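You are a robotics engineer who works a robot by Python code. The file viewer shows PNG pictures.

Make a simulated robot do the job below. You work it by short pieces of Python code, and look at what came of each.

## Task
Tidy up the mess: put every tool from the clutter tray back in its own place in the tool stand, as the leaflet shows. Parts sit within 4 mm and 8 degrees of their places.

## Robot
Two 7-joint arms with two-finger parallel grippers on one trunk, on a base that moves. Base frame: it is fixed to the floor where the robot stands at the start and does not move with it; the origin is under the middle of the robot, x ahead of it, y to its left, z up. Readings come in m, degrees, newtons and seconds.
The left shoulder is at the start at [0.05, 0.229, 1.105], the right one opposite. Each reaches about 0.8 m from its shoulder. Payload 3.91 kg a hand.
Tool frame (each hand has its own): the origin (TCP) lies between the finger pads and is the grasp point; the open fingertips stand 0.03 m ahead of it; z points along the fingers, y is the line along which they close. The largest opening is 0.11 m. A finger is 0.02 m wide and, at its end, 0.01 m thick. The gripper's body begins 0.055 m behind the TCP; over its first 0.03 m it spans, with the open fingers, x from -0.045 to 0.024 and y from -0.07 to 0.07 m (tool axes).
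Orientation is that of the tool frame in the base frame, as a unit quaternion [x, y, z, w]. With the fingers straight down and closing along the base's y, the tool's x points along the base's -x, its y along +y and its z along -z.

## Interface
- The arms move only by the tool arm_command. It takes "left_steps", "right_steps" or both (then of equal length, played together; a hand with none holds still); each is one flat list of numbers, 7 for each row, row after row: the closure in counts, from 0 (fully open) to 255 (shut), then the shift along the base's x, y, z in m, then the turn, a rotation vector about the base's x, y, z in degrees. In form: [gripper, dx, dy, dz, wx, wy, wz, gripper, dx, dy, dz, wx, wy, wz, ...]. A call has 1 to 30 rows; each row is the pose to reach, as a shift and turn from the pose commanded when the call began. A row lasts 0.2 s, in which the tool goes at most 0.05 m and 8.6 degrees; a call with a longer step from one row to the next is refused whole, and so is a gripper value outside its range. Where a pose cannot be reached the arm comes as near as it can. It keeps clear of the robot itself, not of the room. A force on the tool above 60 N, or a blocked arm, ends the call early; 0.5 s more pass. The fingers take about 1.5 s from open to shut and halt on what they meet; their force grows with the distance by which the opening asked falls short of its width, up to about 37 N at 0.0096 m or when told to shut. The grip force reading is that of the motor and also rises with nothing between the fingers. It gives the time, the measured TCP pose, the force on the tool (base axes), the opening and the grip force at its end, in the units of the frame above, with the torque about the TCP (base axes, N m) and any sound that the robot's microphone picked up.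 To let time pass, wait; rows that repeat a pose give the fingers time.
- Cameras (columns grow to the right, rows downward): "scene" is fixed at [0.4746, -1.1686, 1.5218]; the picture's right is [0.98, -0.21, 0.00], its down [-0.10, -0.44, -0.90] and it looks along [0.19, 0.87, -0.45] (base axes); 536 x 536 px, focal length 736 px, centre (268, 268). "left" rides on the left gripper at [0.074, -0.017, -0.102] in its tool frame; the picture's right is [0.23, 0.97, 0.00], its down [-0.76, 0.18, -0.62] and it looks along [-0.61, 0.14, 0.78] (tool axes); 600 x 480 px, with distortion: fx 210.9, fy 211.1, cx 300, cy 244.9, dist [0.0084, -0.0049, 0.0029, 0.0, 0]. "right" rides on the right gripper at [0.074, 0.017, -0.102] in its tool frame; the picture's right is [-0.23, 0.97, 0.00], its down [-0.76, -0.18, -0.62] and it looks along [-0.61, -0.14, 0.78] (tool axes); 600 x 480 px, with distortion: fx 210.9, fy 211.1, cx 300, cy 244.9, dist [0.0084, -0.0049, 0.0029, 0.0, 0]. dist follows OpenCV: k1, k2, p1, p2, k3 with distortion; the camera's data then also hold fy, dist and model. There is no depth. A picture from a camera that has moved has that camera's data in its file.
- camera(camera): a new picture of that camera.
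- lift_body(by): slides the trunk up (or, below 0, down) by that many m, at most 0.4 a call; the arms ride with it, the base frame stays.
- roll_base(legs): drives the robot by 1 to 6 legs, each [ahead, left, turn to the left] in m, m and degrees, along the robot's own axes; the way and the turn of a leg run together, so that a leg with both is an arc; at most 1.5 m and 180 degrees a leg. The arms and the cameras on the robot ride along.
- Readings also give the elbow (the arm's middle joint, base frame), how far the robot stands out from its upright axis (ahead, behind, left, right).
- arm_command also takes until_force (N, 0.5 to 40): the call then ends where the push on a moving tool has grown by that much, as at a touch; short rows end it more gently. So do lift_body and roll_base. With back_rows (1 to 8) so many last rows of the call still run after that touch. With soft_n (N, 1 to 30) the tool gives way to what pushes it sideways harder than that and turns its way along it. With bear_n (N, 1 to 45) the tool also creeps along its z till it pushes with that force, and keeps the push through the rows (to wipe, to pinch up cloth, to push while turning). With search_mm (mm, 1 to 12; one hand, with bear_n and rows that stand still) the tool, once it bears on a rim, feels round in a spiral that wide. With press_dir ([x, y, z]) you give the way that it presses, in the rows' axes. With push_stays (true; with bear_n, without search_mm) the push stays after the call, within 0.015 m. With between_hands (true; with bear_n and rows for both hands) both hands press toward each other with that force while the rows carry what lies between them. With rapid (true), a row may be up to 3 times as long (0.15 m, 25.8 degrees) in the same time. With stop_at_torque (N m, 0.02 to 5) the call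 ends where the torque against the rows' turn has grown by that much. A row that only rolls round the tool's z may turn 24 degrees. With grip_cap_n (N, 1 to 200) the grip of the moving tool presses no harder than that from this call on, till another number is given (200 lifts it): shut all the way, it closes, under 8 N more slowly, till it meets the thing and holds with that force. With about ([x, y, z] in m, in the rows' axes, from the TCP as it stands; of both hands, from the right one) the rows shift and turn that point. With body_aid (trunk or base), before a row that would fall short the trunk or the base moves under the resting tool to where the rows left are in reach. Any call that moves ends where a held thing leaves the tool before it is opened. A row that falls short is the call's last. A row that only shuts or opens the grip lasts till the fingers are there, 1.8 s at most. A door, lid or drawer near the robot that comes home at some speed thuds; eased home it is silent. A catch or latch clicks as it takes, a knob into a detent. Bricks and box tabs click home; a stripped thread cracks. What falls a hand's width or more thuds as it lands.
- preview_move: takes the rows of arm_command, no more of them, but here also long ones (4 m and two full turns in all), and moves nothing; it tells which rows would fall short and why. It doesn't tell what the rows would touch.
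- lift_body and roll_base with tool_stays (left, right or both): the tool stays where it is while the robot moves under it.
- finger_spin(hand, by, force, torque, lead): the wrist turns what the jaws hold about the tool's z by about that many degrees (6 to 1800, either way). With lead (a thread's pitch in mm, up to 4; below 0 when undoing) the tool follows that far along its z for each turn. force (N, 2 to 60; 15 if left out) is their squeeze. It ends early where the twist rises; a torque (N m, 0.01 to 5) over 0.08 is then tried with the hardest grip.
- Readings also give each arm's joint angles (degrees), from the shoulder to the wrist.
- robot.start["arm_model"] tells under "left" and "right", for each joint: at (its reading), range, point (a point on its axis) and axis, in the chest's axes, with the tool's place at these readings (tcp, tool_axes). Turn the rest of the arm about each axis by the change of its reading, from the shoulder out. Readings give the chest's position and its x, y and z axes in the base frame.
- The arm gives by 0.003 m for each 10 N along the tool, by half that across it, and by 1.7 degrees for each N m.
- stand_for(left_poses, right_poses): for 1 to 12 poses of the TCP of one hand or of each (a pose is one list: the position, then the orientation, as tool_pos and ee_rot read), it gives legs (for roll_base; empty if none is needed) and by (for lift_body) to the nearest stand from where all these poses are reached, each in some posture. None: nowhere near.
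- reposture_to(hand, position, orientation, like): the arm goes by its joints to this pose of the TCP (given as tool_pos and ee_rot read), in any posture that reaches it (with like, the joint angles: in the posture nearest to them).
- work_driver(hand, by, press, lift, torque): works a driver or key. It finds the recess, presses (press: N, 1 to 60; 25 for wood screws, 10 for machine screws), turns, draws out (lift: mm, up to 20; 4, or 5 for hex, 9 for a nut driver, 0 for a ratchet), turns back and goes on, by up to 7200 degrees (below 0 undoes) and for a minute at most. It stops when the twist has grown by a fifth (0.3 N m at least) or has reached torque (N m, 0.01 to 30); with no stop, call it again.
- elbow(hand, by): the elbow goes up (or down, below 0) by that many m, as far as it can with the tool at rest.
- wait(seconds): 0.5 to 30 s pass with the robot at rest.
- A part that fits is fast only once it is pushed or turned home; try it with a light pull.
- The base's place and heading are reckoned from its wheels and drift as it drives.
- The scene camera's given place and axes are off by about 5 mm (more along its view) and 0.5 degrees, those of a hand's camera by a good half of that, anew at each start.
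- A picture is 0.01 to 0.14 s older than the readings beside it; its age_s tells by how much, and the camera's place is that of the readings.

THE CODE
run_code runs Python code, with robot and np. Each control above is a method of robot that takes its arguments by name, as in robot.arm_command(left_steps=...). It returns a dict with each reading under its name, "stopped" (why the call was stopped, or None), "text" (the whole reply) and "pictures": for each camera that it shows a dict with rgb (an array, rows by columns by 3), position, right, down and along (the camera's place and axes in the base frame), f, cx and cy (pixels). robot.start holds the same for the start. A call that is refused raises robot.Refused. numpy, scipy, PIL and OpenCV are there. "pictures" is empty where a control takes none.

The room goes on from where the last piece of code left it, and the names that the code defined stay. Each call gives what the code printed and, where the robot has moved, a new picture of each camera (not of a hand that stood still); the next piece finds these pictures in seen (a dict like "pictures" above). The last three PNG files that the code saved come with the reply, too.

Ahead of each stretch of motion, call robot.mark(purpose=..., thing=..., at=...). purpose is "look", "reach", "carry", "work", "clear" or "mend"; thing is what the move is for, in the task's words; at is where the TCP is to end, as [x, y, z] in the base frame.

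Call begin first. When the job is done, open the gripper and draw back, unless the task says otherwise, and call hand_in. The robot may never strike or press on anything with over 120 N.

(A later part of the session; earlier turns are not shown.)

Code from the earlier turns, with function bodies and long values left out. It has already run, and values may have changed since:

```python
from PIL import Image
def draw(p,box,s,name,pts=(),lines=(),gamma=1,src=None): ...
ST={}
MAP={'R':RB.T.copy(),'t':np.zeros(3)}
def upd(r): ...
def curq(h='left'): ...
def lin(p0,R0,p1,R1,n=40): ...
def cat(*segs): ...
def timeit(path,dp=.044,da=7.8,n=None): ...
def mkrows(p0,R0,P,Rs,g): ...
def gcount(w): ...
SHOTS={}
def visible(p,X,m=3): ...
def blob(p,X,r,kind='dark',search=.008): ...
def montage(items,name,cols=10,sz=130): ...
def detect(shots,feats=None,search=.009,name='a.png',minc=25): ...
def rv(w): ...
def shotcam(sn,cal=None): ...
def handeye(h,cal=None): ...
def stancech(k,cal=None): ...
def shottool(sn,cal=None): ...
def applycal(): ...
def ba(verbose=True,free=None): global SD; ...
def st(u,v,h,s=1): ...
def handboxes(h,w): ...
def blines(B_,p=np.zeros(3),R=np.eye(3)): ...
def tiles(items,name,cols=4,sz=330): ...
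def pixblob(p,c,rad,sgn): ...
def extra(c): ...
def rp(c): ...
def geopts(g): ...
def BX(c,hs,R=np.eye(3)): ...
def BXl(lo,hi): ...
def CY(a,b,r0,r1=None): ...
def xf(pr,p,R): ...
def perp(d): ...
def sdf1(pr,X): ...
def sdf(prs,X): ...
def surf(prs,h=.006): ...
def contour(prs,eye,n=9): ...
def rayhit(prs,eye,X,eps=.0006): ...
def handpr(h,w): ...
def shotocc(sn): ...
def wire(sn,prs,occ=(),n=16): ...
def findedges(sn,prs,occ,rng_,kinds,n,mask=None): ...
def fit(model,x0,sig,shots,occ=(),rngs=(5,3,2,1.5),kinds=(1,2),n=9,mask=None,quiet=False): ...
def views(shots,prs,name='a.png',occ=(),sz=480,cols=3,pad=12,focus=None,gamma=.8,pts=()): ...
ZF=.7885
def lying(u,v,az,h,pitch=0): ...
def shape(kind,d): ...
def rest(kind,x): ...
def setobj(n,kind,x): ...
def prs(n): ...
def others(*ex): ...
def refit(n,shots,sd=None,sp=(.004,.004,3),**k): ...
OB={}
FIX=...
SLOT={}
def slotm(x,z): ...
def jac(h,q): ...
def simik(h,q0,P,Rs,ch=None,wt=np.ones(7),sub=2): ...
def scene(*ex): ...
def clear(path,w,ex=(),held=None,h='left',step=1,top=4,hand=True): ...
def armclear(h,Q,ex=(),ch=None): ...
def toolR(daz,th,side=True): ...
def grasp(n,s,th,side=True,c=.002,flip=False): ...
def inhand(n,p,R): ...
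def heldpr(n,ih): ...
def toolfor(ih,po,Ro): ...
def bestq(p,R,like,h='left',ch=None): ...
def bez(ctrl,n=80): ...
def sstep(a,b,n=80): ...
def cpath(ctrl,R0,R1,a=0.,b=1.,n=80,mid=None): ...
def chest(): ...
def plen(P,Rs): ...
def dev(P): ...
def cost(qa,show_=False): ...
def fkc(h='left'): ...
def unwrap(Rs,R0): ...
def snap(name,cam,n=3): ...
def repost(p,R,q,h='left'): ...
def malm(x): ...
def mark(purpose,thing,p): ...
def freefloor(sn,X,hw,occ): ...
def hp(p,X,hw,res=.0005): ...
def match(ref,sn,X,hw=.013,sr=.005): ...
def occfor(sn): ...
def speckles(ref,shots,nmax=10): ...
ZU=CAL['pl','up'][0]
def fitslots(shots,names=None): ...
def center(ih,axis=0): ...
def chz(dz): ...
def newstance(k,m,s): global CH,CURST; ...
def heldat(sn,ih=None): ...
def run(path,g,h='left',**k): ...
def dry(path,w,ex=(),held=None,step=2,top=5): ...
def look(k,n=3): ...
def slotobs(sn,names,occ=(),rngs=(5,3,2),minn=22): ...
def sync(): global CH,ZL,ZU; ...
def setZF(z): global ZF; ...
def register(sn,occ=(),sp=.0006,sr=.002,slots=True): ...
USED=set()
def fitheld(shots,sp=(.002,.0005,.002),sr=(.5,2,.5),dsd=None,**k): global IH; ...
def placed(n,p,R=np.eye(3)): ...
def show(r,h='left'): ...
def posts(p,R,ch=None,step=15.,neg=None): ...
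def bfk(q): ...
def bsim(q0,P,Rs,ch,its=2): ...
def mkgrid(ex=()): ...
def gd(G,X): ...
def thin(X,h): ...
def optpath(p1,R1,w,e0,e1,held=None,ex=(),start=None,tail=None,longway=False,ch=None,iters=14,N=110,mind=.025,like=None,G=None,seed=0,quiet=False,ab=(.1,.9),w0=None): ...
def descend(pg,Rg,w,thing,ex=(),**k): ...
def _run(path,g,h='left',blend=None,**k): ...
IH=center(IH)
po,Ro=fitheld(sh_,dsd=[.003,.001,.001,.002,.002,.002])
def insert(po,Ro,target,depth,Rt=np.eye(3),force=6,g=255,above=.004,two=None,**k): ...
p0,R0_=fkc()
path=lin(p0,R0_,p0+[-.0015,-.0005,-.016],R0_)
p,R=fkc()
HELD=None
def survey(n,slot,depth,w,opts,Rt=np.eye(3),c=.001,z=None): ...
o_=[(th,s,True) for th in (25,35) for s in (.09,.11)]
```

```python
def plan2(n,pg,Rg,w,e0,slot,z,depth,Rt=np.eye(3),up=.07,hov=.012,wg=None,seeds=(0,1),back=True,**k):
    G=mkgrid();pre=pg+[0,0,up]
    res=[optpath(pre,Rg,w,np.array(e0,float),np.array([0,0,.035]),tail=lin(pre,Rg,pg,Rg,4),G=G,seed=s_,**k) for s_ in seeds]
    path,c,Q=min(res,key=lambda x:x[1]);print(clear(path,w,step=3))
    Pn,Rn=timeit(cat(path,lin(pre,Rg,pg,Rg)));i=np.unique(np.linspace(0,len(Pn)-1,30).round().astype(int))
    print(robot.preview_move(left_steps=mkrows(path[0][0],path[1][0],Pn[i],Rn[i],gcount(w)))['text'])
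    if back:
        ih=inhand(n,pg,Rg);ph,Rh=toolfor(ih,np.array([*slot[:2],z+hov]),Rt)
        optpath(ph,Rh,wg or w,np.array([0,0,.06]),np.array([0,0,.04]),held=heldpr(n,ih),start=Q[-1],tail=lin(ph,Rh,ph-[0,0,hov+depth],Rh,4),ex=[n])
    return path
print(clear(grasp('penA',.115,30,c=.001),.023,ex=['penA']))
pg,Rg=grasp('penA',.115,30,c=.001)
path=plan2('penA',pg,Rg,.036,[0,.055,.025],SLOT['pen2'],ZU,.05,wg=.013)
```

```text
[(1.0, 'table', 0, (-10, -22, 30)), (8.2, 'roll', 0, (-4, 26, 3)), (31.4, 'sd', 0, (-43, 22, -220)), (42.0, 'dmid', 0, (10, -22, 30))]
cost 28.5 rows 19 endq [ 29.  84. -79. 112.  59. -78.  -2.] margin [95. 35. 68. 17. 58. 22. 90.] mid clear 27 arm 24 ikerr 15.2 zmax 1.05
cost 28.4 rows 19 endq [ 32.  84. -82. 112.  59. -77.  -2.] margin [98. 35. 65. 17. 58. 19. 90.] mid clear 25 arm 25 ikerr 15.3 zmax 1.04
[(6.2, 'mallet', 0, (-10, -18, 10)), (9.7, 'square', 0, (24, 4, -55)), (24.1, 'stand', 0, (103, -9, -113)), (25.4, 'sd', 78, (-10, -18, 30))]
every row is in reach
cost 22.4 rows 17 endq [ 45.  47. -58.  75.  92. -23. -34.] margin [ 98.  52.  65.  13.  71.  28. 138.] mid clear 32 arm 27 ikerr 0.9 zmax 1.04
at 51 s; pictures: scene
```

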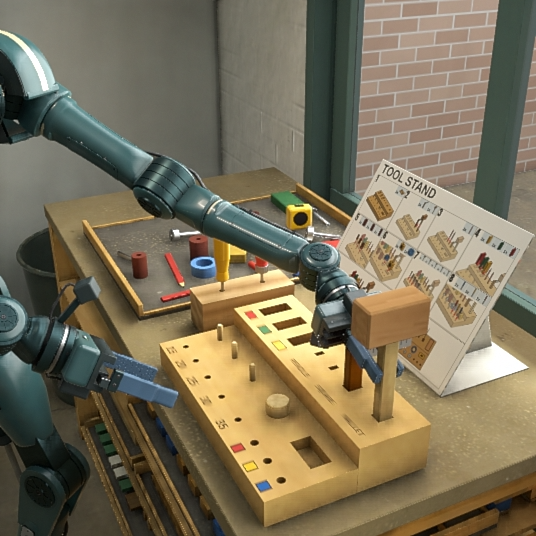

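```python
mark('clear','mallet',path[0][-1])
r=run(path,(gcount(.042),gcount(.023),.45,.8),gstart=gcount(.042))
sh_=look(12);refit('penA',['L12'],sd=[.002,.001,0])
views(['R12','S12'],prs('square')+prs('mallet'),'a.png',sz=500,occ=FIX['stand']);views(['L12'],prs('penA'),'b.png',sz=600)
```

```text
t 55.5  | p [0.6362 0.094  0.8904] F [-0.4  0.2  0.4] T [-0.05  0.    0.01] open 0.0232 gf 0.1 q [ 31.  93. -73. 122.  65. -84.  -4.] elb [0.61 0.24 1.24]
  err mm [ 0.1 -2.1 -1.5] deg [-0.01 -0.04 -0.06] cmd-fk [-0.1  2.1  1.5] trunk 0.046
fit [  0.6514   0.2158 -97.1743   0.1476   0.0124   0.0068] sd [0.0002 0.0002 0.1229 0.0003 0.0002 0.    ] {'L12': (66, 0.2)}
at 56 s; pictures: scene, left, a.png, b.png
```

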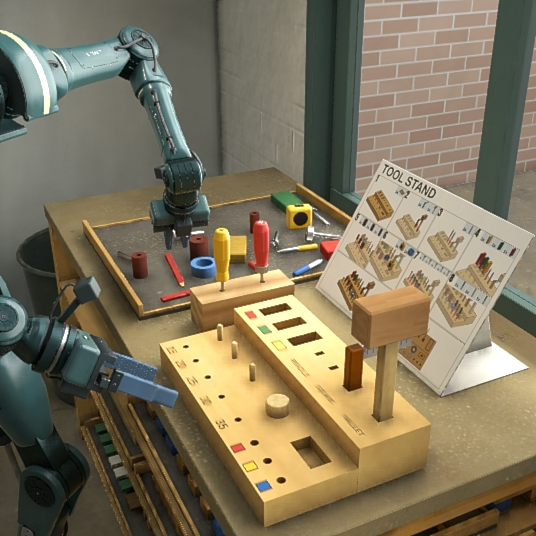

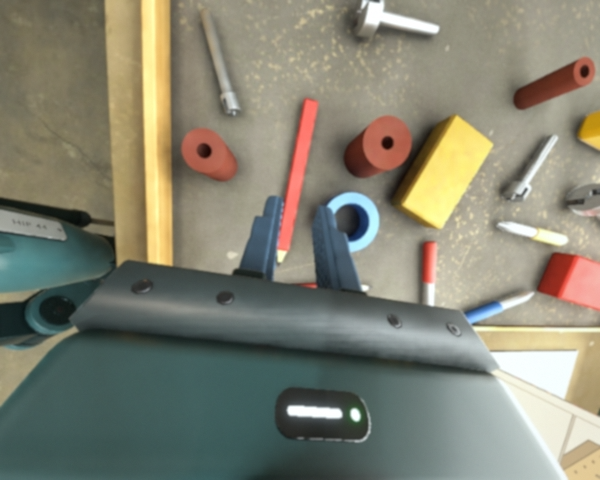

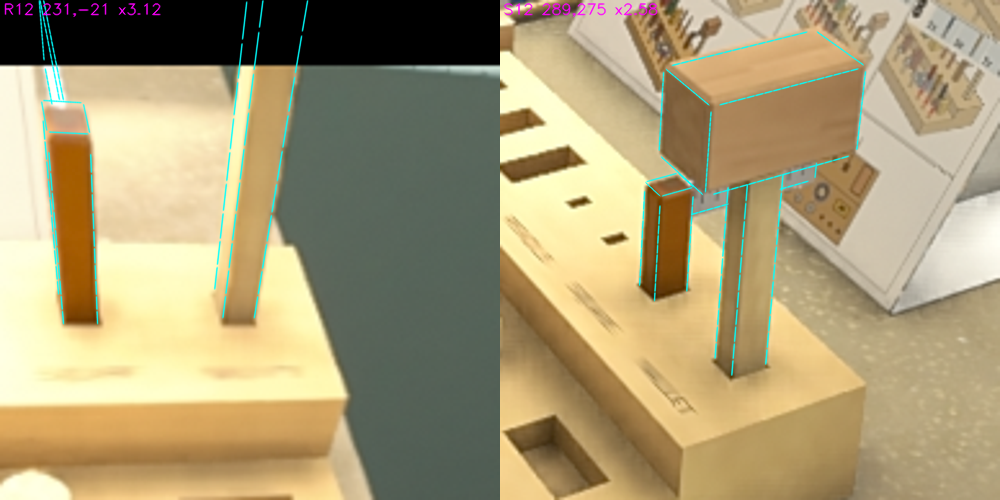

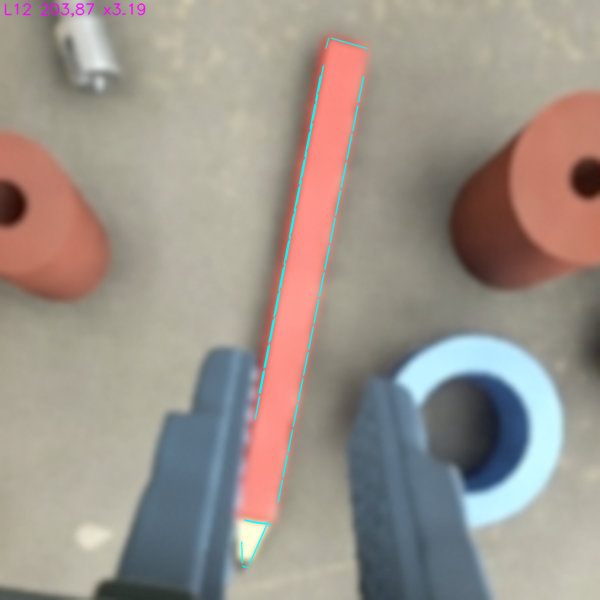

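```python
def cornerh(p,R): return min((p+R@[sx*.01,0,.03])[2] for sx in (-1,1))-ZF
def pick(n,pg,Rg,w,thing,tol=.001,g=255,**k):
    global HELD,IH
    r=descend(pg,Rg,w,thing,ex=['table'],quiet=True);assert not r['stopped']
    p,R=fkc();d=pg-p;print('  corner above floor %.1f'%(cornerh(p,R)*1e3),'F',(MAP['R']@ST['left_force']).round(1))
    lat=Rg[:,1]*(d@Rg[:,1]);mv=(lat if np.linalg.norm(lat)>.0012 else 0*lat)+np.array([0,0,d[2] if abs(d[2])>tol else 0])
    if np.linalg.norm(mv)>0: r=run(lin(p,R,p+mv,R,5),gcount(w),gend=g,blend=0,n=1,**k)
    else: r=upd(robot.arm_command(left_steps=[g,0,0,0,0,0,0],**k));show(r)
    print('  corner above floor %.1f'%(cornerh(*fkc())*1e3));HELD=n
pg,Rg=grasp('penA',.115,30,c=.0007)
pick('penA',pg,Rg,.023,'pencil')
snap('L13','left',4);refit('penA',['L13'],sp=(.003,.003,2));IH=inhand('penA',*shottool('L13'));print(IH[0]);views(['L13'],prs('penA'),sz=600)
```

```text
[(5.3, 'penA', 72, (-10, -12, 30)), (9.0, 'roll', 68, (3, 22, 23)), (32.1, 'sd', 76, (-43, 22, -220)), (42.2, 'dmid', 76, (10, -22, 30))]

  err mm [ 0.1 -0.1 -0.5] deg [ 0.04 -0.02  0.31] cmd-fk [-0.2  1.2  1.2] trunk 0.046
  corner above floor 0.3 F [0.8 0.1 0.2]
t 57.8  | p [0.6354 0.0963 0.8214] F [-1.   1.5 -0.4] T [ 0.01 -0.02 -0.02] open 0.0128 gf 37.1 q [ 26.  84. -76. 112.  59. -78.  -2.] elb [0.62 0.22 1.2 ]
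  corner above floor 0.3
fit [  0.6518   0.2169 -96.6555   0.1476   0.0124   0.0068] sd [0.0001 0.0001 0.0931 0.     0.     0.    ] {'L13': (49, 0.42)}
[0.0922 0.0009 0.0855]
at 58 s; pictures: scene, left, a.png
```

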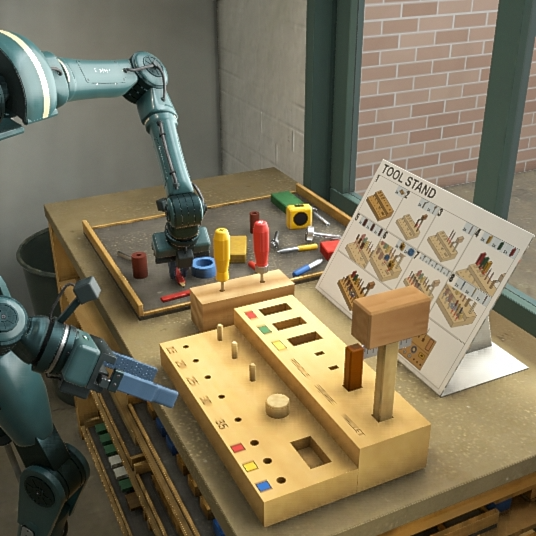

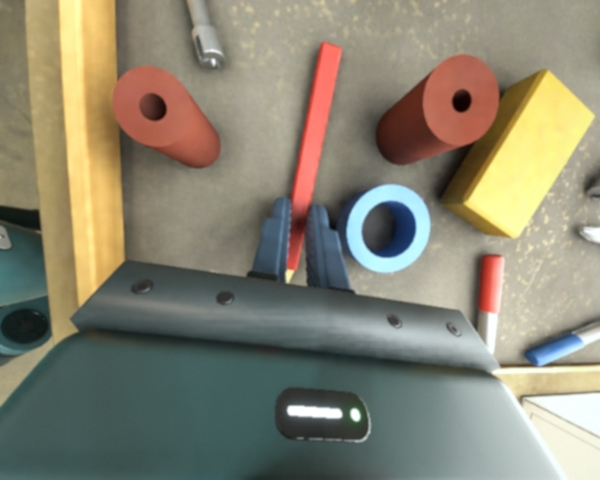

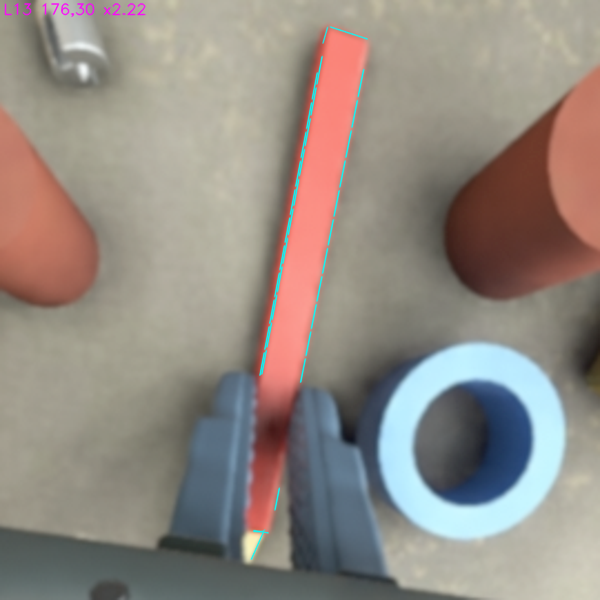

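```python
K=[13]
def nextlook(n=3): K[0]+=1;return look(K[0],n)
def carryplan(target,depth,Rt=np.eye(3),hov=.012,e0=(0,0,.06),e1=(0,0,.04),seeds=(0,1),**k):
    n=HELD;ph,Rh=toolfor(IH,np.array(target,float)+[0,0,hov],Rt);G=mkgrid([n]);w=ST['left_opening']
    res=[optpath(ph,Rh,w,np.array(e0,float),np.array(e1,float),held=heldpr(n,IH),tail=lin(ph,Rh,ph-[0,0,hov+depth],Rh,4),G=G,seed=s_,**k) for s_ in seeds]
    path,c,Q=min(res,key=lambda x:x[1]);cl=clear(path,w,ex=[n,'table'],held=heldpr(n,IH),step=3);print(cl)
    Pn,Rn=timeit(cat(path,lin(ph,Rh,ph-[0,0,hov+depth],Rh)));i=np.unique(np.linspace(0,len(Pn)-1,30).round().astype(int))
    tx=robot.preview_move(left_steps=mkrows(path[0][0],path[1][0],Pn[i],Rn[i],255))['text'];print(tx)
    return path,tx.startswith('every') and cl[0][0]>1 and c<len(timeit(path)[0])*1.6+15
def hover(target,marks,dsd=None,**k):
    sh_=nextlook();register(sh_[1],heldat(sh_[0]));register(sh_[0],heldat(sh_[0]),sp=.0004,sr=.0015)
    po,Ro=fitheld(sh_,dsd=dsd,**k);print('off',((po-target)*1e3).round(1))
    views(sh_,heldat(sh_[0])+marks,sz=500,focus=[BX(np.array(target)+[0,0,.02],[.015,.015,.03])]);return po,Ro,sh_
IH=center(IH);tgt=np.array([*SLOT['pen2'][:2],ZU])
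path,ok=carryplan(tgt,.05)
if ok:
    mark('carry','pencil',path[0][-1]-[0,0,.06]);r=run(path,255)
    po,Ro,sh_=hover(tgt,slotm(SLOT['pen2'],ZU),dsd=[.002,.0005,.0005])
```

```text
cost 22.0 rows 17 endq [ 42.  46. -52.  75.  88. -26. -34.] margin [ 92.  56.  71.  16.  74.  28. 138.] mid clear 32 arm 22 ikerr 0.9 zmax 1.02
cost 23.0 rows 17 endq [ 42.  45. -51.  75.  88. -26. -34.] margin [ 92.  52.  71.  14.  71.  26. 138.] mid clear 31 arm 22 ikerr 1.2 zmax 1.08
[(12.4, 'roll', 0, (3, 21, 3)), (19.3, 'stand', 117, (90, -6, 88)), (24.3, 'sd', 33, (-22, 60, -55)), (25.0, 'penB', 0, (-49, 1, 4))]
every row is in reach
t 61.6  | p [ 0.7114 -0.3959  0.9955] F [ 0.2 -0.4 -0.6] T [ 0.    0.01 -0.02] open 0.0128 gf 36.4 q [ 50.  51. -57.  82.  84. -29. -21.] elb [0.64 0.06 1.11]
  err mm [ 0.1 -0.5 -0.3] deg [ 0.01 -0.48 -0.  ] cmd-fk [-0.1  0.5  0.3] trunk 0.046
  R14 17 marks, rms 0.06 corr [ 0.1  0.2  0.5  0.3 -0.5  0.4]
  L14 5 marks, rms 0.20 corr [ 0.4  0.   0.1 -0.2 -0.8  0.2]
shift [ 0.5  0.5 -1. ] turn [ 0.1 -0.6 -0.4] d [147.5  12.3   6.9] | end [ 0.7125 -0.4244  0.8698] axis [-0.003  0.011  1.   ] yaw 0.1
off [ 1.5 -0.6 12. ]
at 62 s; pictures: scene, left, a.png
```

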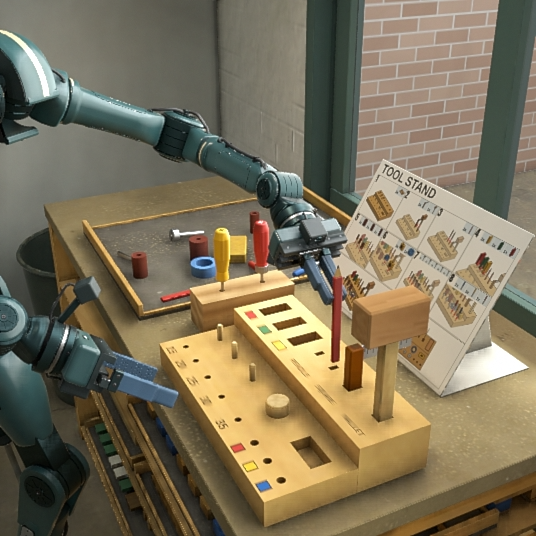

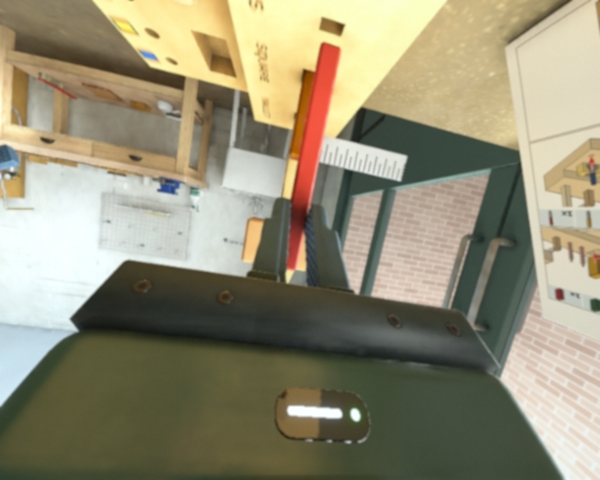

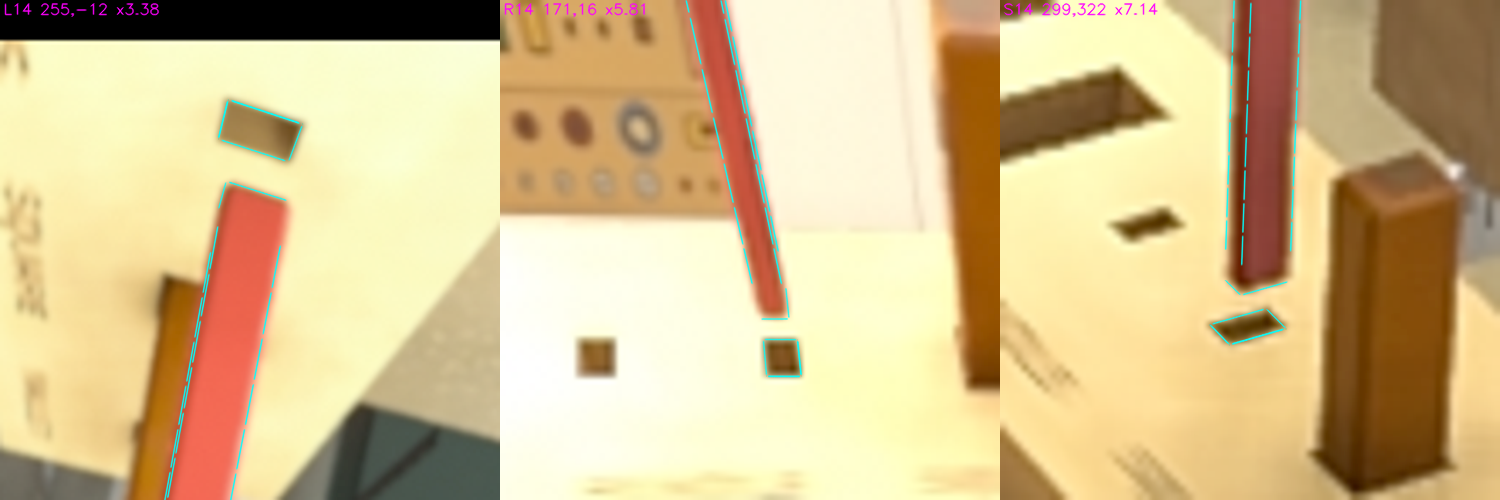

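```python
e=insert(po,Ro,tgt,.07,force=4,two=True)
```

```text
err mm [-0.5 -0.7 -1.2] deg [-0.34  0.2   0.18] cmd-fk [0.4 1.1 1.4] trunk 0.046
  at rim [-0.8 -1.4  4. ]
t 66.3 STOP: stopped in row 16 (left hand): the force on the tool changed by as much as was asked; the  | p [ 0.7101 -0.3973  0.9235] F [-0.6 -1.2  0.7] T [-0.06 -0.02 -0.01] open 0.0128 gf 36.9 q [ 44.  46. -56.  74.  90. -24. -34.] elb [0.62 0.05 1.08]
  err mm [ 0.  -0.7 11.9] deg [-0.   -0.17  0.12] cmd-fk None trunk 0.046
  end rel. to rim [  0.4  -0.7 -58.1]
at 66 s; pictures: scene, left
```

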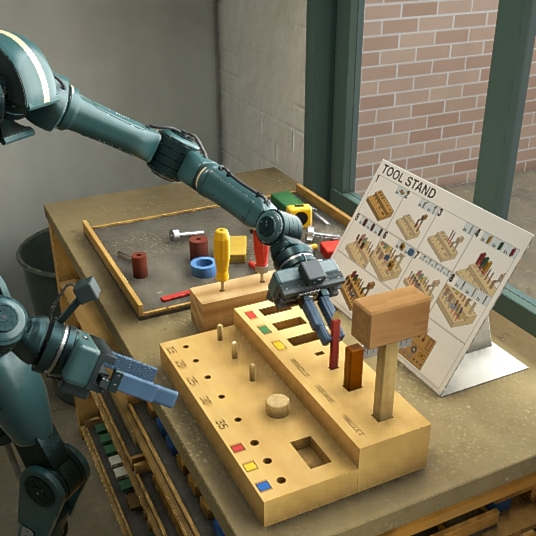

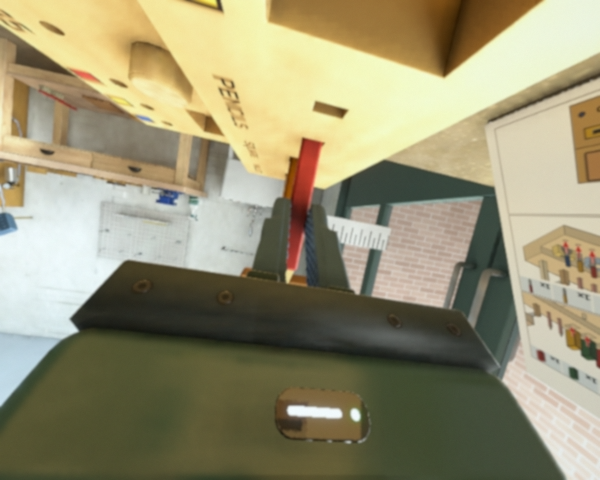

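```python
placed('penA',[*SLOT['pen2'][:2],ZU-.058]);USED.add('pen2');HELD=None
pg,Rg=grasp('penB',.112,30,c=.0007);print(clear((pg,Rg),.024,ex=['table']))
p0,R0_=fkc()
path=plan2('penB',pg,Rg,.026,-R0_[:,2]*.045,SLOT['pen1'],ZU,.058,wg=.013)
```

```text
[(5.9, 'penB', 0, (-10, -12, 30)), (17.3, 'rim', 0, (3, -22, 30)), (19.6, 'roll', 0, (-10, 27, 3)), (30.0, 'block', 0, (-22, -60, -55))]
cost 23.5 rows 20 endq [ 31.  80. -70.  78. 115. -70.  43.] margin [ 97.  53.  77.  37.  47.  33. 122.] mid clear 28 arm 21 ikerr 1.4 zmax 1.03
cost 23.5 rows 20 endq [ 31.  80. -70.  78. 115. -70.  43.] margin [ 97.  49.  77.  36.  47.  35. 123.] mid clear 29 arm 21 ikerr 1.1 zmax 1.04
[(5.9, 'penA', 0, (-10, 13, 23)), (18.0, 'sd', 69, (-10, 23, 30)), (33.3, 'stand', 0, (103, -9, -113))]
every row is in reach
cost 25.2 rows 21 endq [ 44.  55. -64.  81. 103. -17. -40.] margin [ 97.  38.  77.  23.  47.  41. 124.] mid clear 25 arm 20 ikerr 1.4 zmax 1.05
at 66 s; pictures: scene
```

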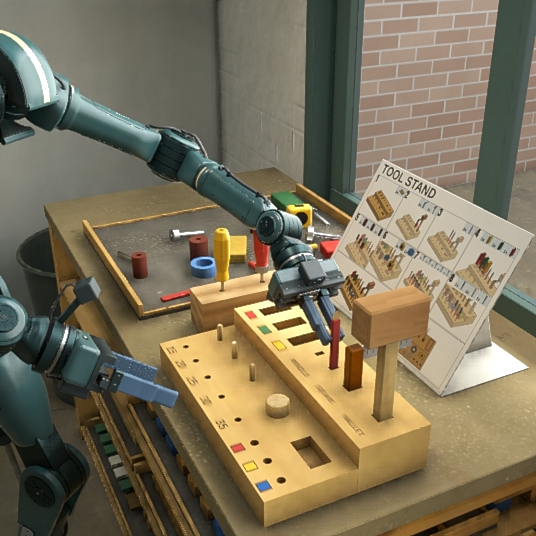

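```python
s=open('/workdir/runs/start0/opt.py').read().replace('mind=.025','mind=.038').replace('n=36','n=44');open('/workdir/runs/start0/opt.py','w').write(s);exec(s)
path=plan2('penB',pg,Rg,.026,-R0_[:,2]*.045,SLOT['pen1'],ZU,.058,back=False)
cl=clear(path,.026,ex=['penA'],step=2)
if cl[0][0]>25:
    mark('clear','pencil',path[0][-1])
    r=run(path,gcount(.026),gstart=gcount(.026))
    sh_=nextlook();refit('penB',sh_[:1],sd=[.002,.001,0])
    views(sh_[1:],prs('penA'),'a.png',sz=400,occ=FIX['stand']);views(sh_[:1],prs('penB'),'b.png',sz=500)
```

```text
cost 23.9 rows 20 endq [ 32.  80. -72.  78. 115. -70.  42.] margin [ 98.  50.  75.  39.  47.  33. 122.] mid clear 41 arm 21 ikerr 0.9 zmax 1.06
cost 24.0 rows 20 endq [ 33.  80. -73.  78. 116. -70.  42.] margin [ 99.  50.  74.  41.  47.  34. 122.] mid clear 39 arm 21 ikerr 0.9 zmax 1.06
[(5.9, 'penA', 0, (-10, 13, 23)), (33.3, 'stand', 0, (103, -9, -113)), (39.3, 'sd', 30, (103, -9, -113))]
every row is in reach
t 71.2  | p [0.6913 0.0292 0.8882] F [ 0.1 -0.2  0.1] T [-0.02 -0.01  0.  ] open 0.0256 gf 0.1 q [ 31.  88. -65.  87. 116. -75.  46.] elb [0.62 0.23 1.22]
  err mm [ 1.   1.3 -2.3] deg [-0.12  0.11  0.01] cmd-fk [-1.  -1.3  2.3] trunk 0.046
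fit [0.573  0.0199 4.1534 0.1485 0.0124 0.0067] sd [0.0002 0.0002 0.1132 0.0003 0.0002 0.    ] {'L15': (79, 0.17)}
at 71 s; pictures: scene, left, a.png, b.png
```

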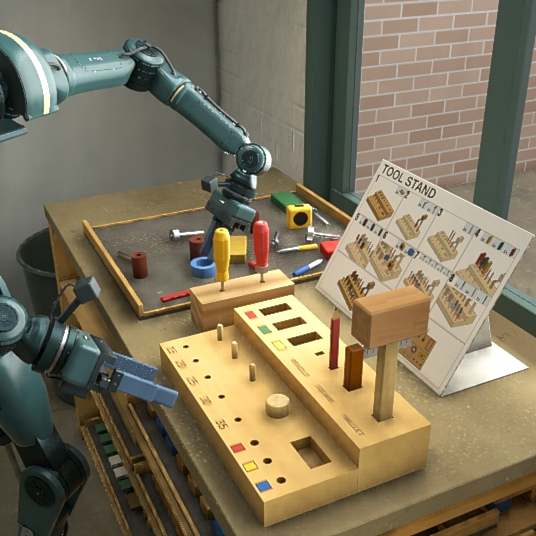

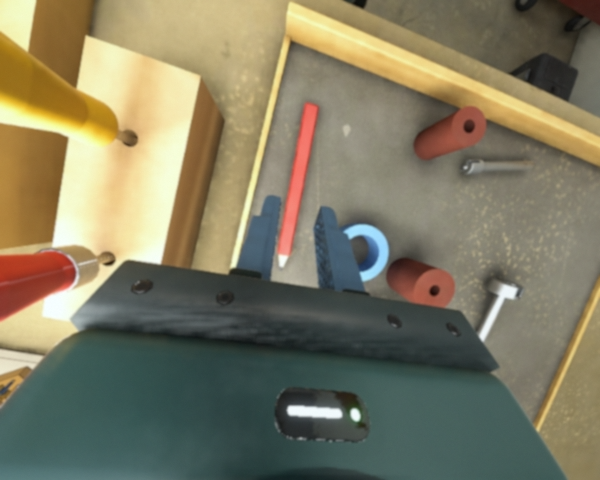

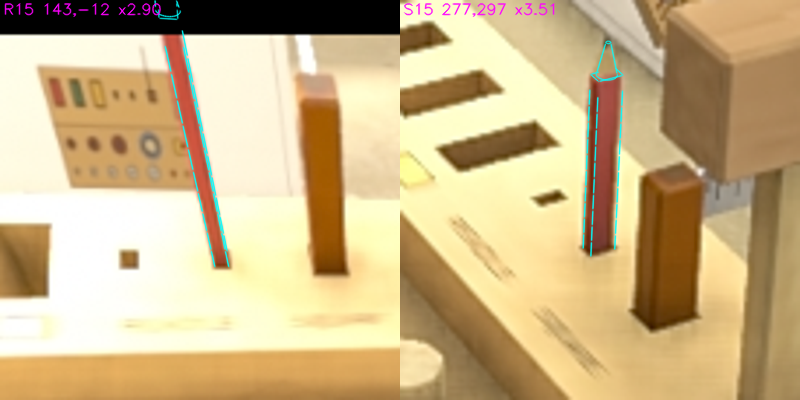

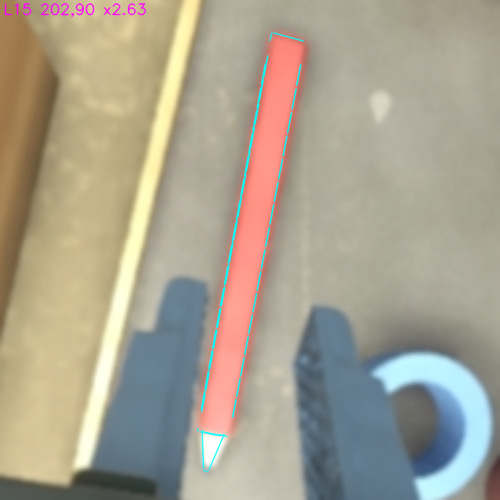

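```python
def gripped(n,sp=(.003,.003,2),**k):
    global IH
    K[0]+=1;sn='L%d'%K[0];snap(sn,'left',4);refit(n,[sn],sp=sp,**k);IH=inhand(n,*shottool(sn));print('in hand',IH[0]);return sn
pg,Rg=grasp('penB',.112,30,c=.0007)
pick('penB',pg,Rg,.026,'pencil');sn=gripped('penB')
assert .011<ST['left_opening']<.015
IH=center(IH);tgt=np.array([*SLOT['pen1'][:2],ZU])
path,ok=carryplan(tgt,.058)
if ok:
    mark('carry','pencil',path[0][-1]-[0,0,.07]);r=run(path,255)
    po,Ro,sh_=hover(tgt,slotm(SLOT['pen1'],ZU),dsd=[.002,.0005,.0005])
```

```text
[(6.8, 'penB', 72, (-10, -13, 30)), (17.6, 'roll', 76, (-10, 28, 3)), (17.7, 'rim', 76, (-3, -23, 30)), (32.1, 'block', 76, (-22, -60, -55))]

  err mm [0.2 2.2 0.3] deg [-0.15  0.19 -0.15] cmd-fk [-0.7 -2.9  0.8] trunk 0.046
  corner above floor 1.1 F [ 0.7 -0.2  1. ]
t 73.1  | p [0.6907 0.0288 0.8219] F [0.2 0.9 0. ] T [ 0.03 -0.02 -0.01] open 0.0128 gf 36.5 q [ 31.  80. -71.  78. 116. -70.  42.] elb [0.63 0.2  1.18]
  err mm [-0.1  0.  -1.3] deg [0.18 0.03 0.26] cmd-fk [-0.6 -2.9  2.1] trunk 0.046
  corner above floor -0.2
fit [0.5732 0.0203 3.5146 0.1485 0.0124 0.0067] sd [0.0001 0.0001 0.1205 0.     0.     0.    ] {'L16': (40, 0.17)}
in hand [0.0885 0.0005 0.0833]
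cost 25.5 rows 21 endq [ 45.  56. -65.  81. 103. -17. -39.] margin [ 97.  39.  76.  27.  37.  40. 124.] mid clear 41 arm 21 ikerr 1.4 zmax 1.06
cost 25.5 rows 21 endq [ 44.  55. -63.  81. 101. -18. -39.] margin [ 97.  42.  76.  32.  37.  39. 124.] mid clear 35 arm 20 ikerr 1.4 zmax 1.09
[(19.4, 'stand', 117, (87, -6, 86)), (23.9, 'rim', 0, (3, -16, 30)), (24.0, 'roll', 0, (-10, 21, 3)), (31.1, 'block', 0, (-22, -60, -55))]
every row is in reach
t 77.8  | p [ 0.7083 -0.348   0.9891] F [-0.5  0.4 -0.7] T [ 0.03 -0.01  0.03] open 0.0128 gf 37.3 q [ 54.  62. -69.  90.  94. -21. -24.] elb [0.65 0.11 1.15]
  err mm [-0.9  2.7 -0.6] deg [-0.13  0.25 -0.12] cmd-fk [ 0.9 -2.7  0.6] trunk 0.046
  R17 16 marks, rms 0.07 corr [-0.1  0.6 -0.   1.2  0.8  0.5]
  L17 7 marks, rms 0.25 corr [ 0.2  0.2 -0.   0.3 -0.7 -0.3]
shift [-0.2 -0.6  1.9] turn [-0.5  0.2  0.6] d [148.   12.3   6.6] | end [ 0.7108 -0.3775  0.8685] axis [-0.009 -0.002  1.   ] yaw -0.0
off [-0.3  1.3 10.6]
at 78 s; pictures: scene, left, a.png
```

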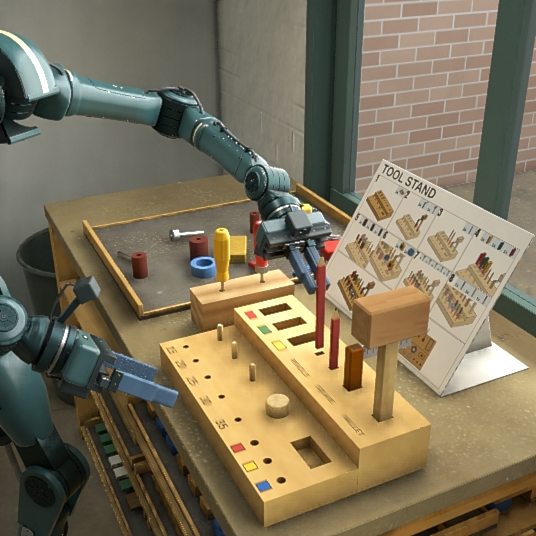

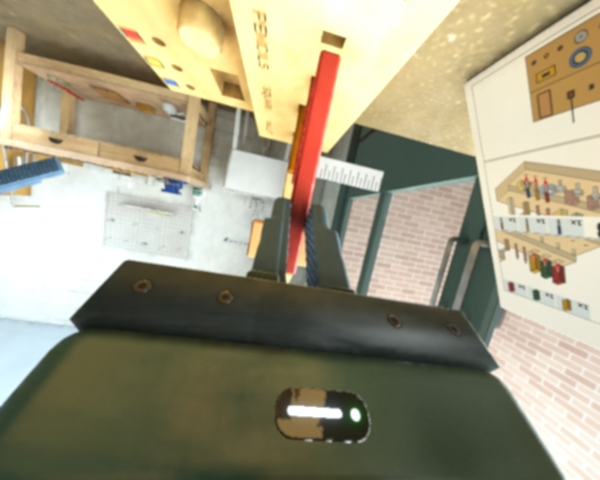

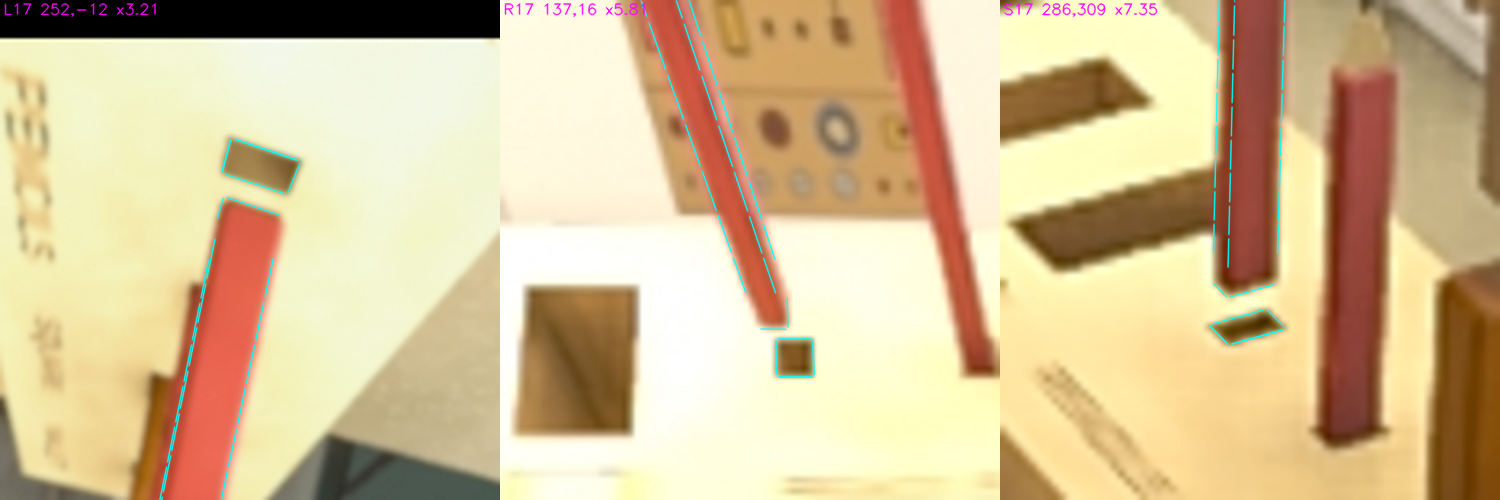

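```python
e=insert(po,Ro,tgt,.066,force=4,two=True)
if e[2]<-.05:
    placed('penB',[*SLOT['pen1'][:2],ZU-.058]);USED.add('pen1');HELD=None
    refit('yellow',['L12','L13','L9'],sd=.001);refit('red',['L12','L3','R2','S0'],sd=.001);refit('green',['L7','L6','L5','R2','S0'],sd=.001)
    for n in ('pred','pyellow','pblue'): refit(n,['L12','L13','L3','R2','S0'],sd=[.003,.0005,.003,.0005,.003],kinds=(1,))
```

```text
err mm [ 0.5 -1.7  0.7] deg [ 0.   -0.01 -0.12] cmd-fk [ 0.3 -1.  -0.1] trunk 0.046
  at rim [ 0.5 -1.7  5.7]
t 82.4 STOP: stopped in row 16 (left hand): the force on the tool changed by as much as was asked; the  | p [ 0.7118 -0.3481  0.9202] F [ 0.8 -0.5  0.4] T [-0.01  0.    0.  ] open 0.0128 gf 37.0 q [ 44.  56. -63.  81. 104. -17. -40.] elb [0.64 0.09 1.1 ]
  err mm [0.2 0.5 7. ] deg [-0.12 -0.01  0.4 ] cmd-fk None trunk 0.046
  end rel. to rim [  0.4   0.2 -58.9]
fit [ 0.7716  0.1148 65.5132  0.0995  0.0524  0.0227] sd [0.0001 0.0001 0.1212 0.0001 0.0002 0.0001] {'L12': (79, 0.71), 'L13': (69, 0.31), 'L9': (59, 0.59)}
fit [  0.9694   0.0606 -12.7859   0.0987   0.0534   0.0235] sd [0.0002 0.0001 0.192  0.0006 0.0002 0.0002] {'L12': (55, 0.28), 'L3': (78, 0.5), 'R2': (37, 0.62), 'S0': (37, 0.36)}
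fit [ 1.03    0.3106 87.7884  0.104   0.0548  0.024 ] sd [0.0003 0.0006 0.2019 0.0006 0.0002 0.0002] {'L7': (35, 0.3), 'L6': (36, 0.37), 'L5': (38, 0.21), 'R2': (52, 0.3), 'S0': (54, 0.47)}
fit [ 0.8174 -0.0083 97.9122  0.0987  0.004   0.0483  0.005   0.0223] sd [0.0003 0.0017 0.2404 0.0017 0.0001 0.0003 0.0001 0.0019] {'L12': (54, 0.63), 'L13': (39, 0.13), 'L3': (64, 0.43), 'R2': (0, 0), 'S0': (11, 0.61)}
fit [ 0.8817  0.1152 -8.1089  0.0921  0.0056  0.0468  0.0064  0.0182] sd [0.0005 0.0001 0.1644 0.0006 0.0001 0.0005 0.0001 0.0008] {'L12': (91, 0.39), 'L13': (20, 0.72), 'L3': (82, 0.34), 'R2': (40, 0.38), 'S0': (77, 0.58)}
fit [   0.9565    0.0353 -156.3349    0.101     0.0046    0.0469    0.0057    0.0187] sd [0.0008 0.0003 0.1928 0.0009 0.0001 0.0005 0.0001 0.001 ] {'L12': (66, 0.34), 'L13': (45, 0.42), 'L3': (79, 0.38), 'R2': (0, 0), 'S0': (75, 1.01)}
at 82 s; pictures: scene, left
```

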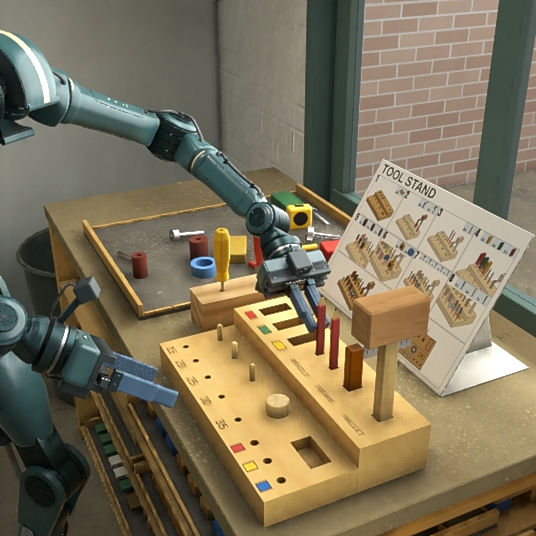

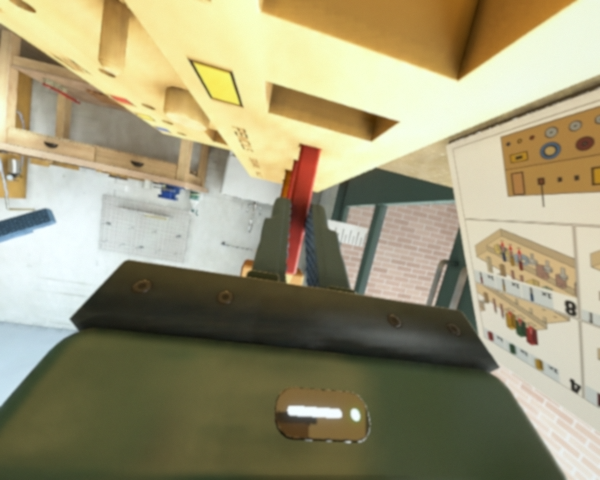

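```python
def sdm(x): return [CY([x[0],x[1],.925],[x[0],x[1],x[3]-.014],x[2]),CY([x[0],x[1],x[3]-.014],[x[0],x[1],x[3]],x[2],x[2]*.65)]
SDX=[fit(sdm,x0,[.003,.003,.002,.003],['S0','L3','L15','R1','S12'],kinds=(1,),rngs=(6,4,2)) for x0 in ([.66,-.092,.0135,.976],[.745,-.093,.0135,.978])]
t_,Rc_=handeye('left');SHOTS['S3']['hands']=[];src={'S3':'L3','S9':'L9','S15':'L15','S5':'L5'}
def camm(x,sn): return xf([BX(t_+Rc_@x[:3],x[3:],Rc_)],*shottool(src[sn]))
hs={k:SHOTS[k].pop('hands',[]) for k in src}
xc=fit(camm,[0,0,-.012,.011,.011,.011],[.003]*6,['S3','S9','S15'],kinds=(1,),rngs=(4,3,2))
views(['S3','S9','S15'],lambda sn:camm(xc,sn),'a.png',sz=400,gamma=.6);views(['S0','L3','L15'],sdm(SDX[0])+sdm(SDX[1]),'b.png',sz=400)
for k in src: SHOTS[k]['hands']=hs[k]
a=draw(SHOTS['L13'],(430,60,600,250),3.5,None);b=draw(SHOTS['L6'],(440,190,600,380),3.5,None);Image.fromarray(np.hstack([a,b])).save('c.png')
```

```text
fit [ 0.66   -0.0975  0.0153  0.9744] sd [0.0002 0.0001 0.0001 0.0002] {'S0': (60, 0.34), 'L3': (41, 0.24), 'L15': (0, 0), 'R1': (29, 0.47), 'S12': (60, 0.27)}
fit [ 0.7411 -0.0957  0.0142  0.9741] sd [0.0002 0.0001 0.0001 0.0002] {'S0': (59, 0.38), 'L3': (56, 0.48), 'L15': (0, 0), 'R1': (3, 1.69), 'S12': (58, 0.35)}
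fit [-0.0009  0.003  -0.0152  0.0117  0.011   0.0107] sd [0.0004 0.0003 0.0002 0.0007 0.0005 0.0002] {'S3': (51, 0.29), 'S9': (54, 0.37), 'S15': (54, 0.26)}
at 82 s; pictures: a.png, b.png, c.png
```

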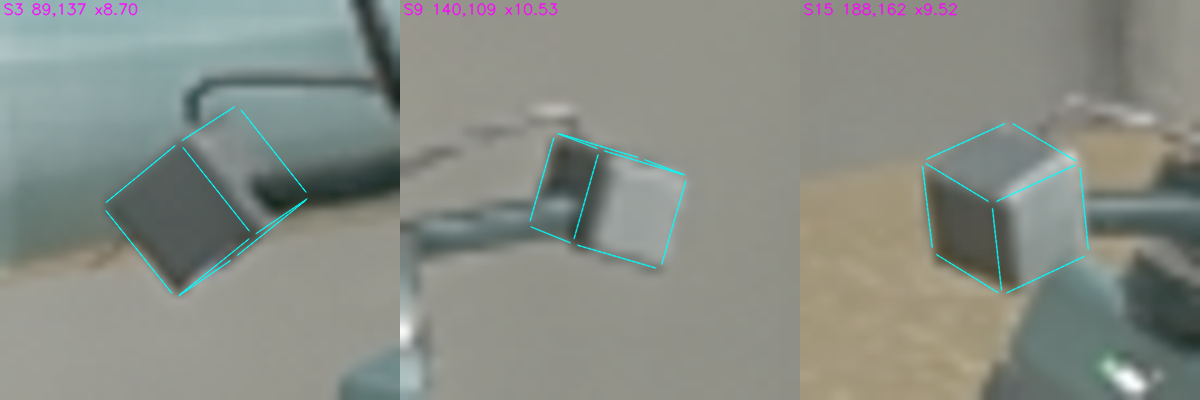

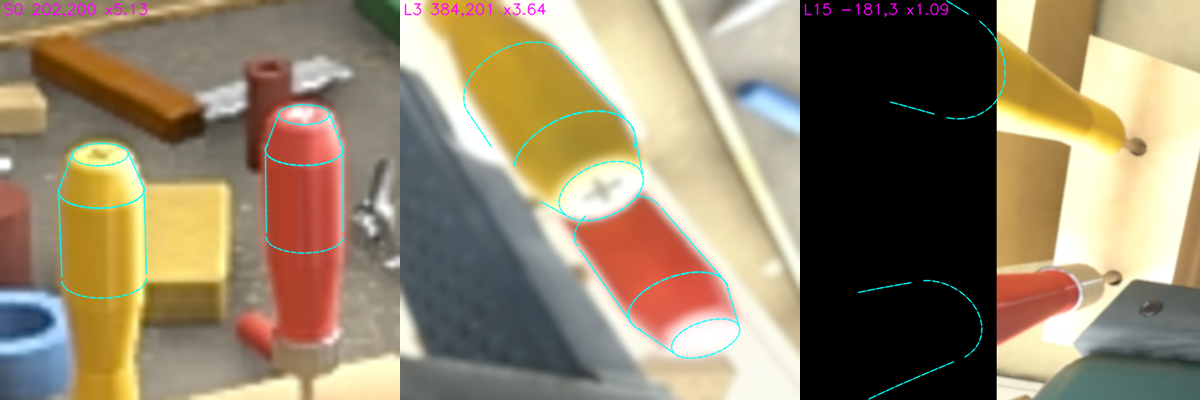

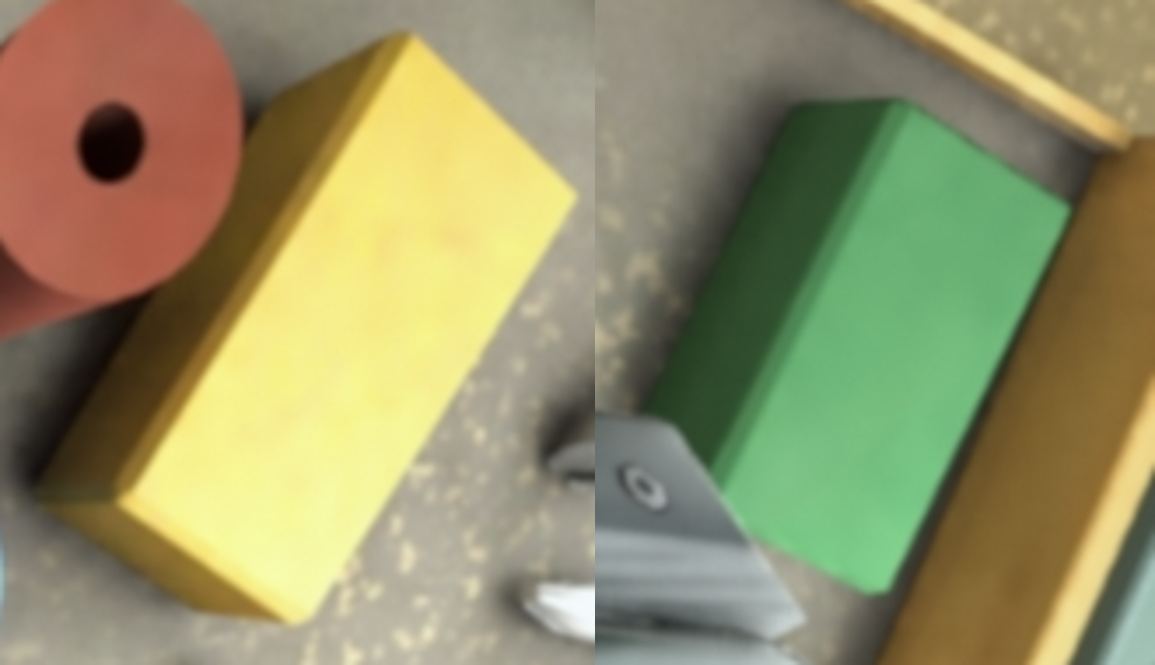

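```python
FIX['sd']=[CY([x[0],x[1],.847],[x[0],x[1],.962],x[2]+.0005) for x in SDX]+[CY([x[0],x[1],.962],[x[0],x[1],.977],x[2]+.0005,.01) for x in SDX]
def handpr(h,w):
    t,Rc=handeye(h);o=[]
    for s in (-1,1): o+=[BX([0,s*(w/2+.005),.0165],[.01,.005,.0135]),BX([0,s*(w/2+.0075),-.026],[.0105,.0075,.029])]
    return o+[BX([.001,0,-.065],[.023,max(.06,w/2+.015),.01]),BX([.001,0,-.092],[.023,.06,.017]),BX([-.033,0,-.083],[.012,.024,.023]),
      BX(t+Rc@[0,.002,-.015],[.0125,.0125,.012],Rc),CY([.03,t[1]*.5,-.122],t-Rc[:,2]*.015,.007),CY([0,0,-.108],[0,0,-.165],.037),CY([0,0,-.165],[0,0,-.228],.048)]
def flip(n):
    o=OB[n];x=o['x'].copy();a=np.radians(x[2]);x[0]+=x[3]*np.cos(a);x[1]+=x[3]*np.sin(a);x[2]=wrap(x[2]+180);setobj(n,o['kind'],x)
for n in ('yellow','red','green'):
    x=OB[n]['x'].copy();a=np.radians(x[2]);c_=x[:2]+x[3]/2*np.array([np.cos(a),np.sin(a)]);x[3:]=.1,.052,.0225;x[:2]=c_-.05*np.array([np.cos(a),np.sin(a)]);setobj(n,'case',x)
o_=[(th,s,True) for th in (35,45,55) for s in (.065,.078)]
survey('yellow',SLOT['yellow'],.04,.068,o_,c=.005);flip('yellow');print('flipped',OB['yellow']['x'][:3]);survey('yellow',SLOT['yellow'],.04,.068,o_,c=.005)
flip('red');print(OB['red']['x'][:3]);survey('red',SLOT['red'],.04,.066,[(th,s,True) for th in (50,55,60,65) for s in (.07,.08)],c=.008)
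```

```text
yellow 35 0.065 True [(20.2, 'dbig'), (28.0, 'dsm'), (35.3, 'b25')] | [(4.1, 'sd'), (8.5, 'stand'), (40.0, 'block')]
yellow 35 0.078 True [(20.1, 'dsm'), (28.4, 'dbig'), (34.7, 'b25')] | [(13.6, 'sd'), (21.5, 'stand'), (48.9, 'penB')]
yellow 45 0.065 True [(16.0, 'dsm'), (21.4, 'dbig'), (33.9, 'b25')] | [(10.7, 'stand'), (42.3, 'sd'), (48.9, 'penB')]
yellow 45 0.078 True [(13.3, 'dsm'), (30.0, 'dbig'), (34.4, 'b25')] | [(23.7, 'stand'), (48.9, 'penB'), (51.1, 'sd')]
yellow 55 0.065 True [(7.9, 'dsm'), (23.0, 'dbig'), (33.0, 'b25')] | [(13.4, 'stand'), (48.9, 'penB')]
yellow 55 0.078 True [(1.7, 'dsm'), (31.9, 'dbig'), (34.2, 'b25')] | [(26.4, 'stand'), (48.9, 'penB')]
flipped [   0.813     0.2055 -114.4868]
yellow 35 0.065 True [(9.0, 'dbig'), (28.5, 'roll'), (32.3, 'pred')] | [(4.1, 'sd'), (8.5, 'stand'), (40.0, 'block')]
yellow 35 0.078 True [(9.2, 'dbig'), (18.2, 'roll'), (22.2, 'pred')] | [(13.6, 'sd'), (21.5, 'stand'), (48.9, 'penB')]
yellow 45 0.065 True [(9.0, 'dbig'), (20.8, 'roll'), (26.9, 'pred')] | [(10.7, 'stand'), (42.3, 'sd'), (48.9, 'penB')]
yellow 45 0.078 True [(10.5, 'dbig'), (12.2, 'roll'), (17.9, 'pred')] | [(23.7, 'stand'), (48.9, 'penB'), (51.1, 'sd')]
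yellow 55 0.065 True [(9.1, 'dbig'), (11.8, 'sd'), (12.6, 'roll')] | [(13.4, 'stand'), (48.9, 'penB')]
yellow 55 0.078 True [(3.3, 'sd'), (5.2, 'roll'), (12.7, 'dbig')] | [(26.4, 'stand'), (48.9, 'penB')]
[  1.0663   0.0386 167.2141]
red 50 0.07 True [(18.6, 'pyellow'), (24.1, 'pblue'), (25.3, 'rim')] | [(-2.3, 'sd'), (17.0, 'stand')]
red 50 0.08 True [(12.7, 'pyellow'), (18.3, 'pblue'), (26.8, 'b35')] | [(2.1, 'sd'), (27.0, 'stand')]
red 55 0.07 True [(15.9, 'pyellow'), (21.8, 'pblue'), (25.3, 'rim')] | [(7.3, 'sd'), (18.4, 'stand')]
red 55 0.08 True [(10.6, 'pyellow'), (16.6, 'pblue'), (26.7, 'b35')] | [(12.6, 'sd'), (28.4, 'stand')]
red 60 0.07 True [(12.9, 'pyellow'), (19.5, 'pblue'), (25.3, 'rim')] | [(9.3, 'sd'), (19.9, 'stand')]
red 60 0.08 True [(8.4, 'pyellow'), (15.0, 'pblue'), (26.6, 'b35')] | [(9.8, 'sd'), (29.9, 'stand')]
red 65 0.07 True [(9.0, 'pyellow'), (16.7, 'pblue'), (25.3, 'rim')] | [(6.6, 'sd'), (21.4, 'stand')]
red 65 0.08 True [(6.2, 'pyellow'), (12.7, 'pblue'), (23.5, 'b25')] | [(10.9, 'sd'), (31.4, 'stand')]
at 82 s; pictures: none, as the robot has not moved
```

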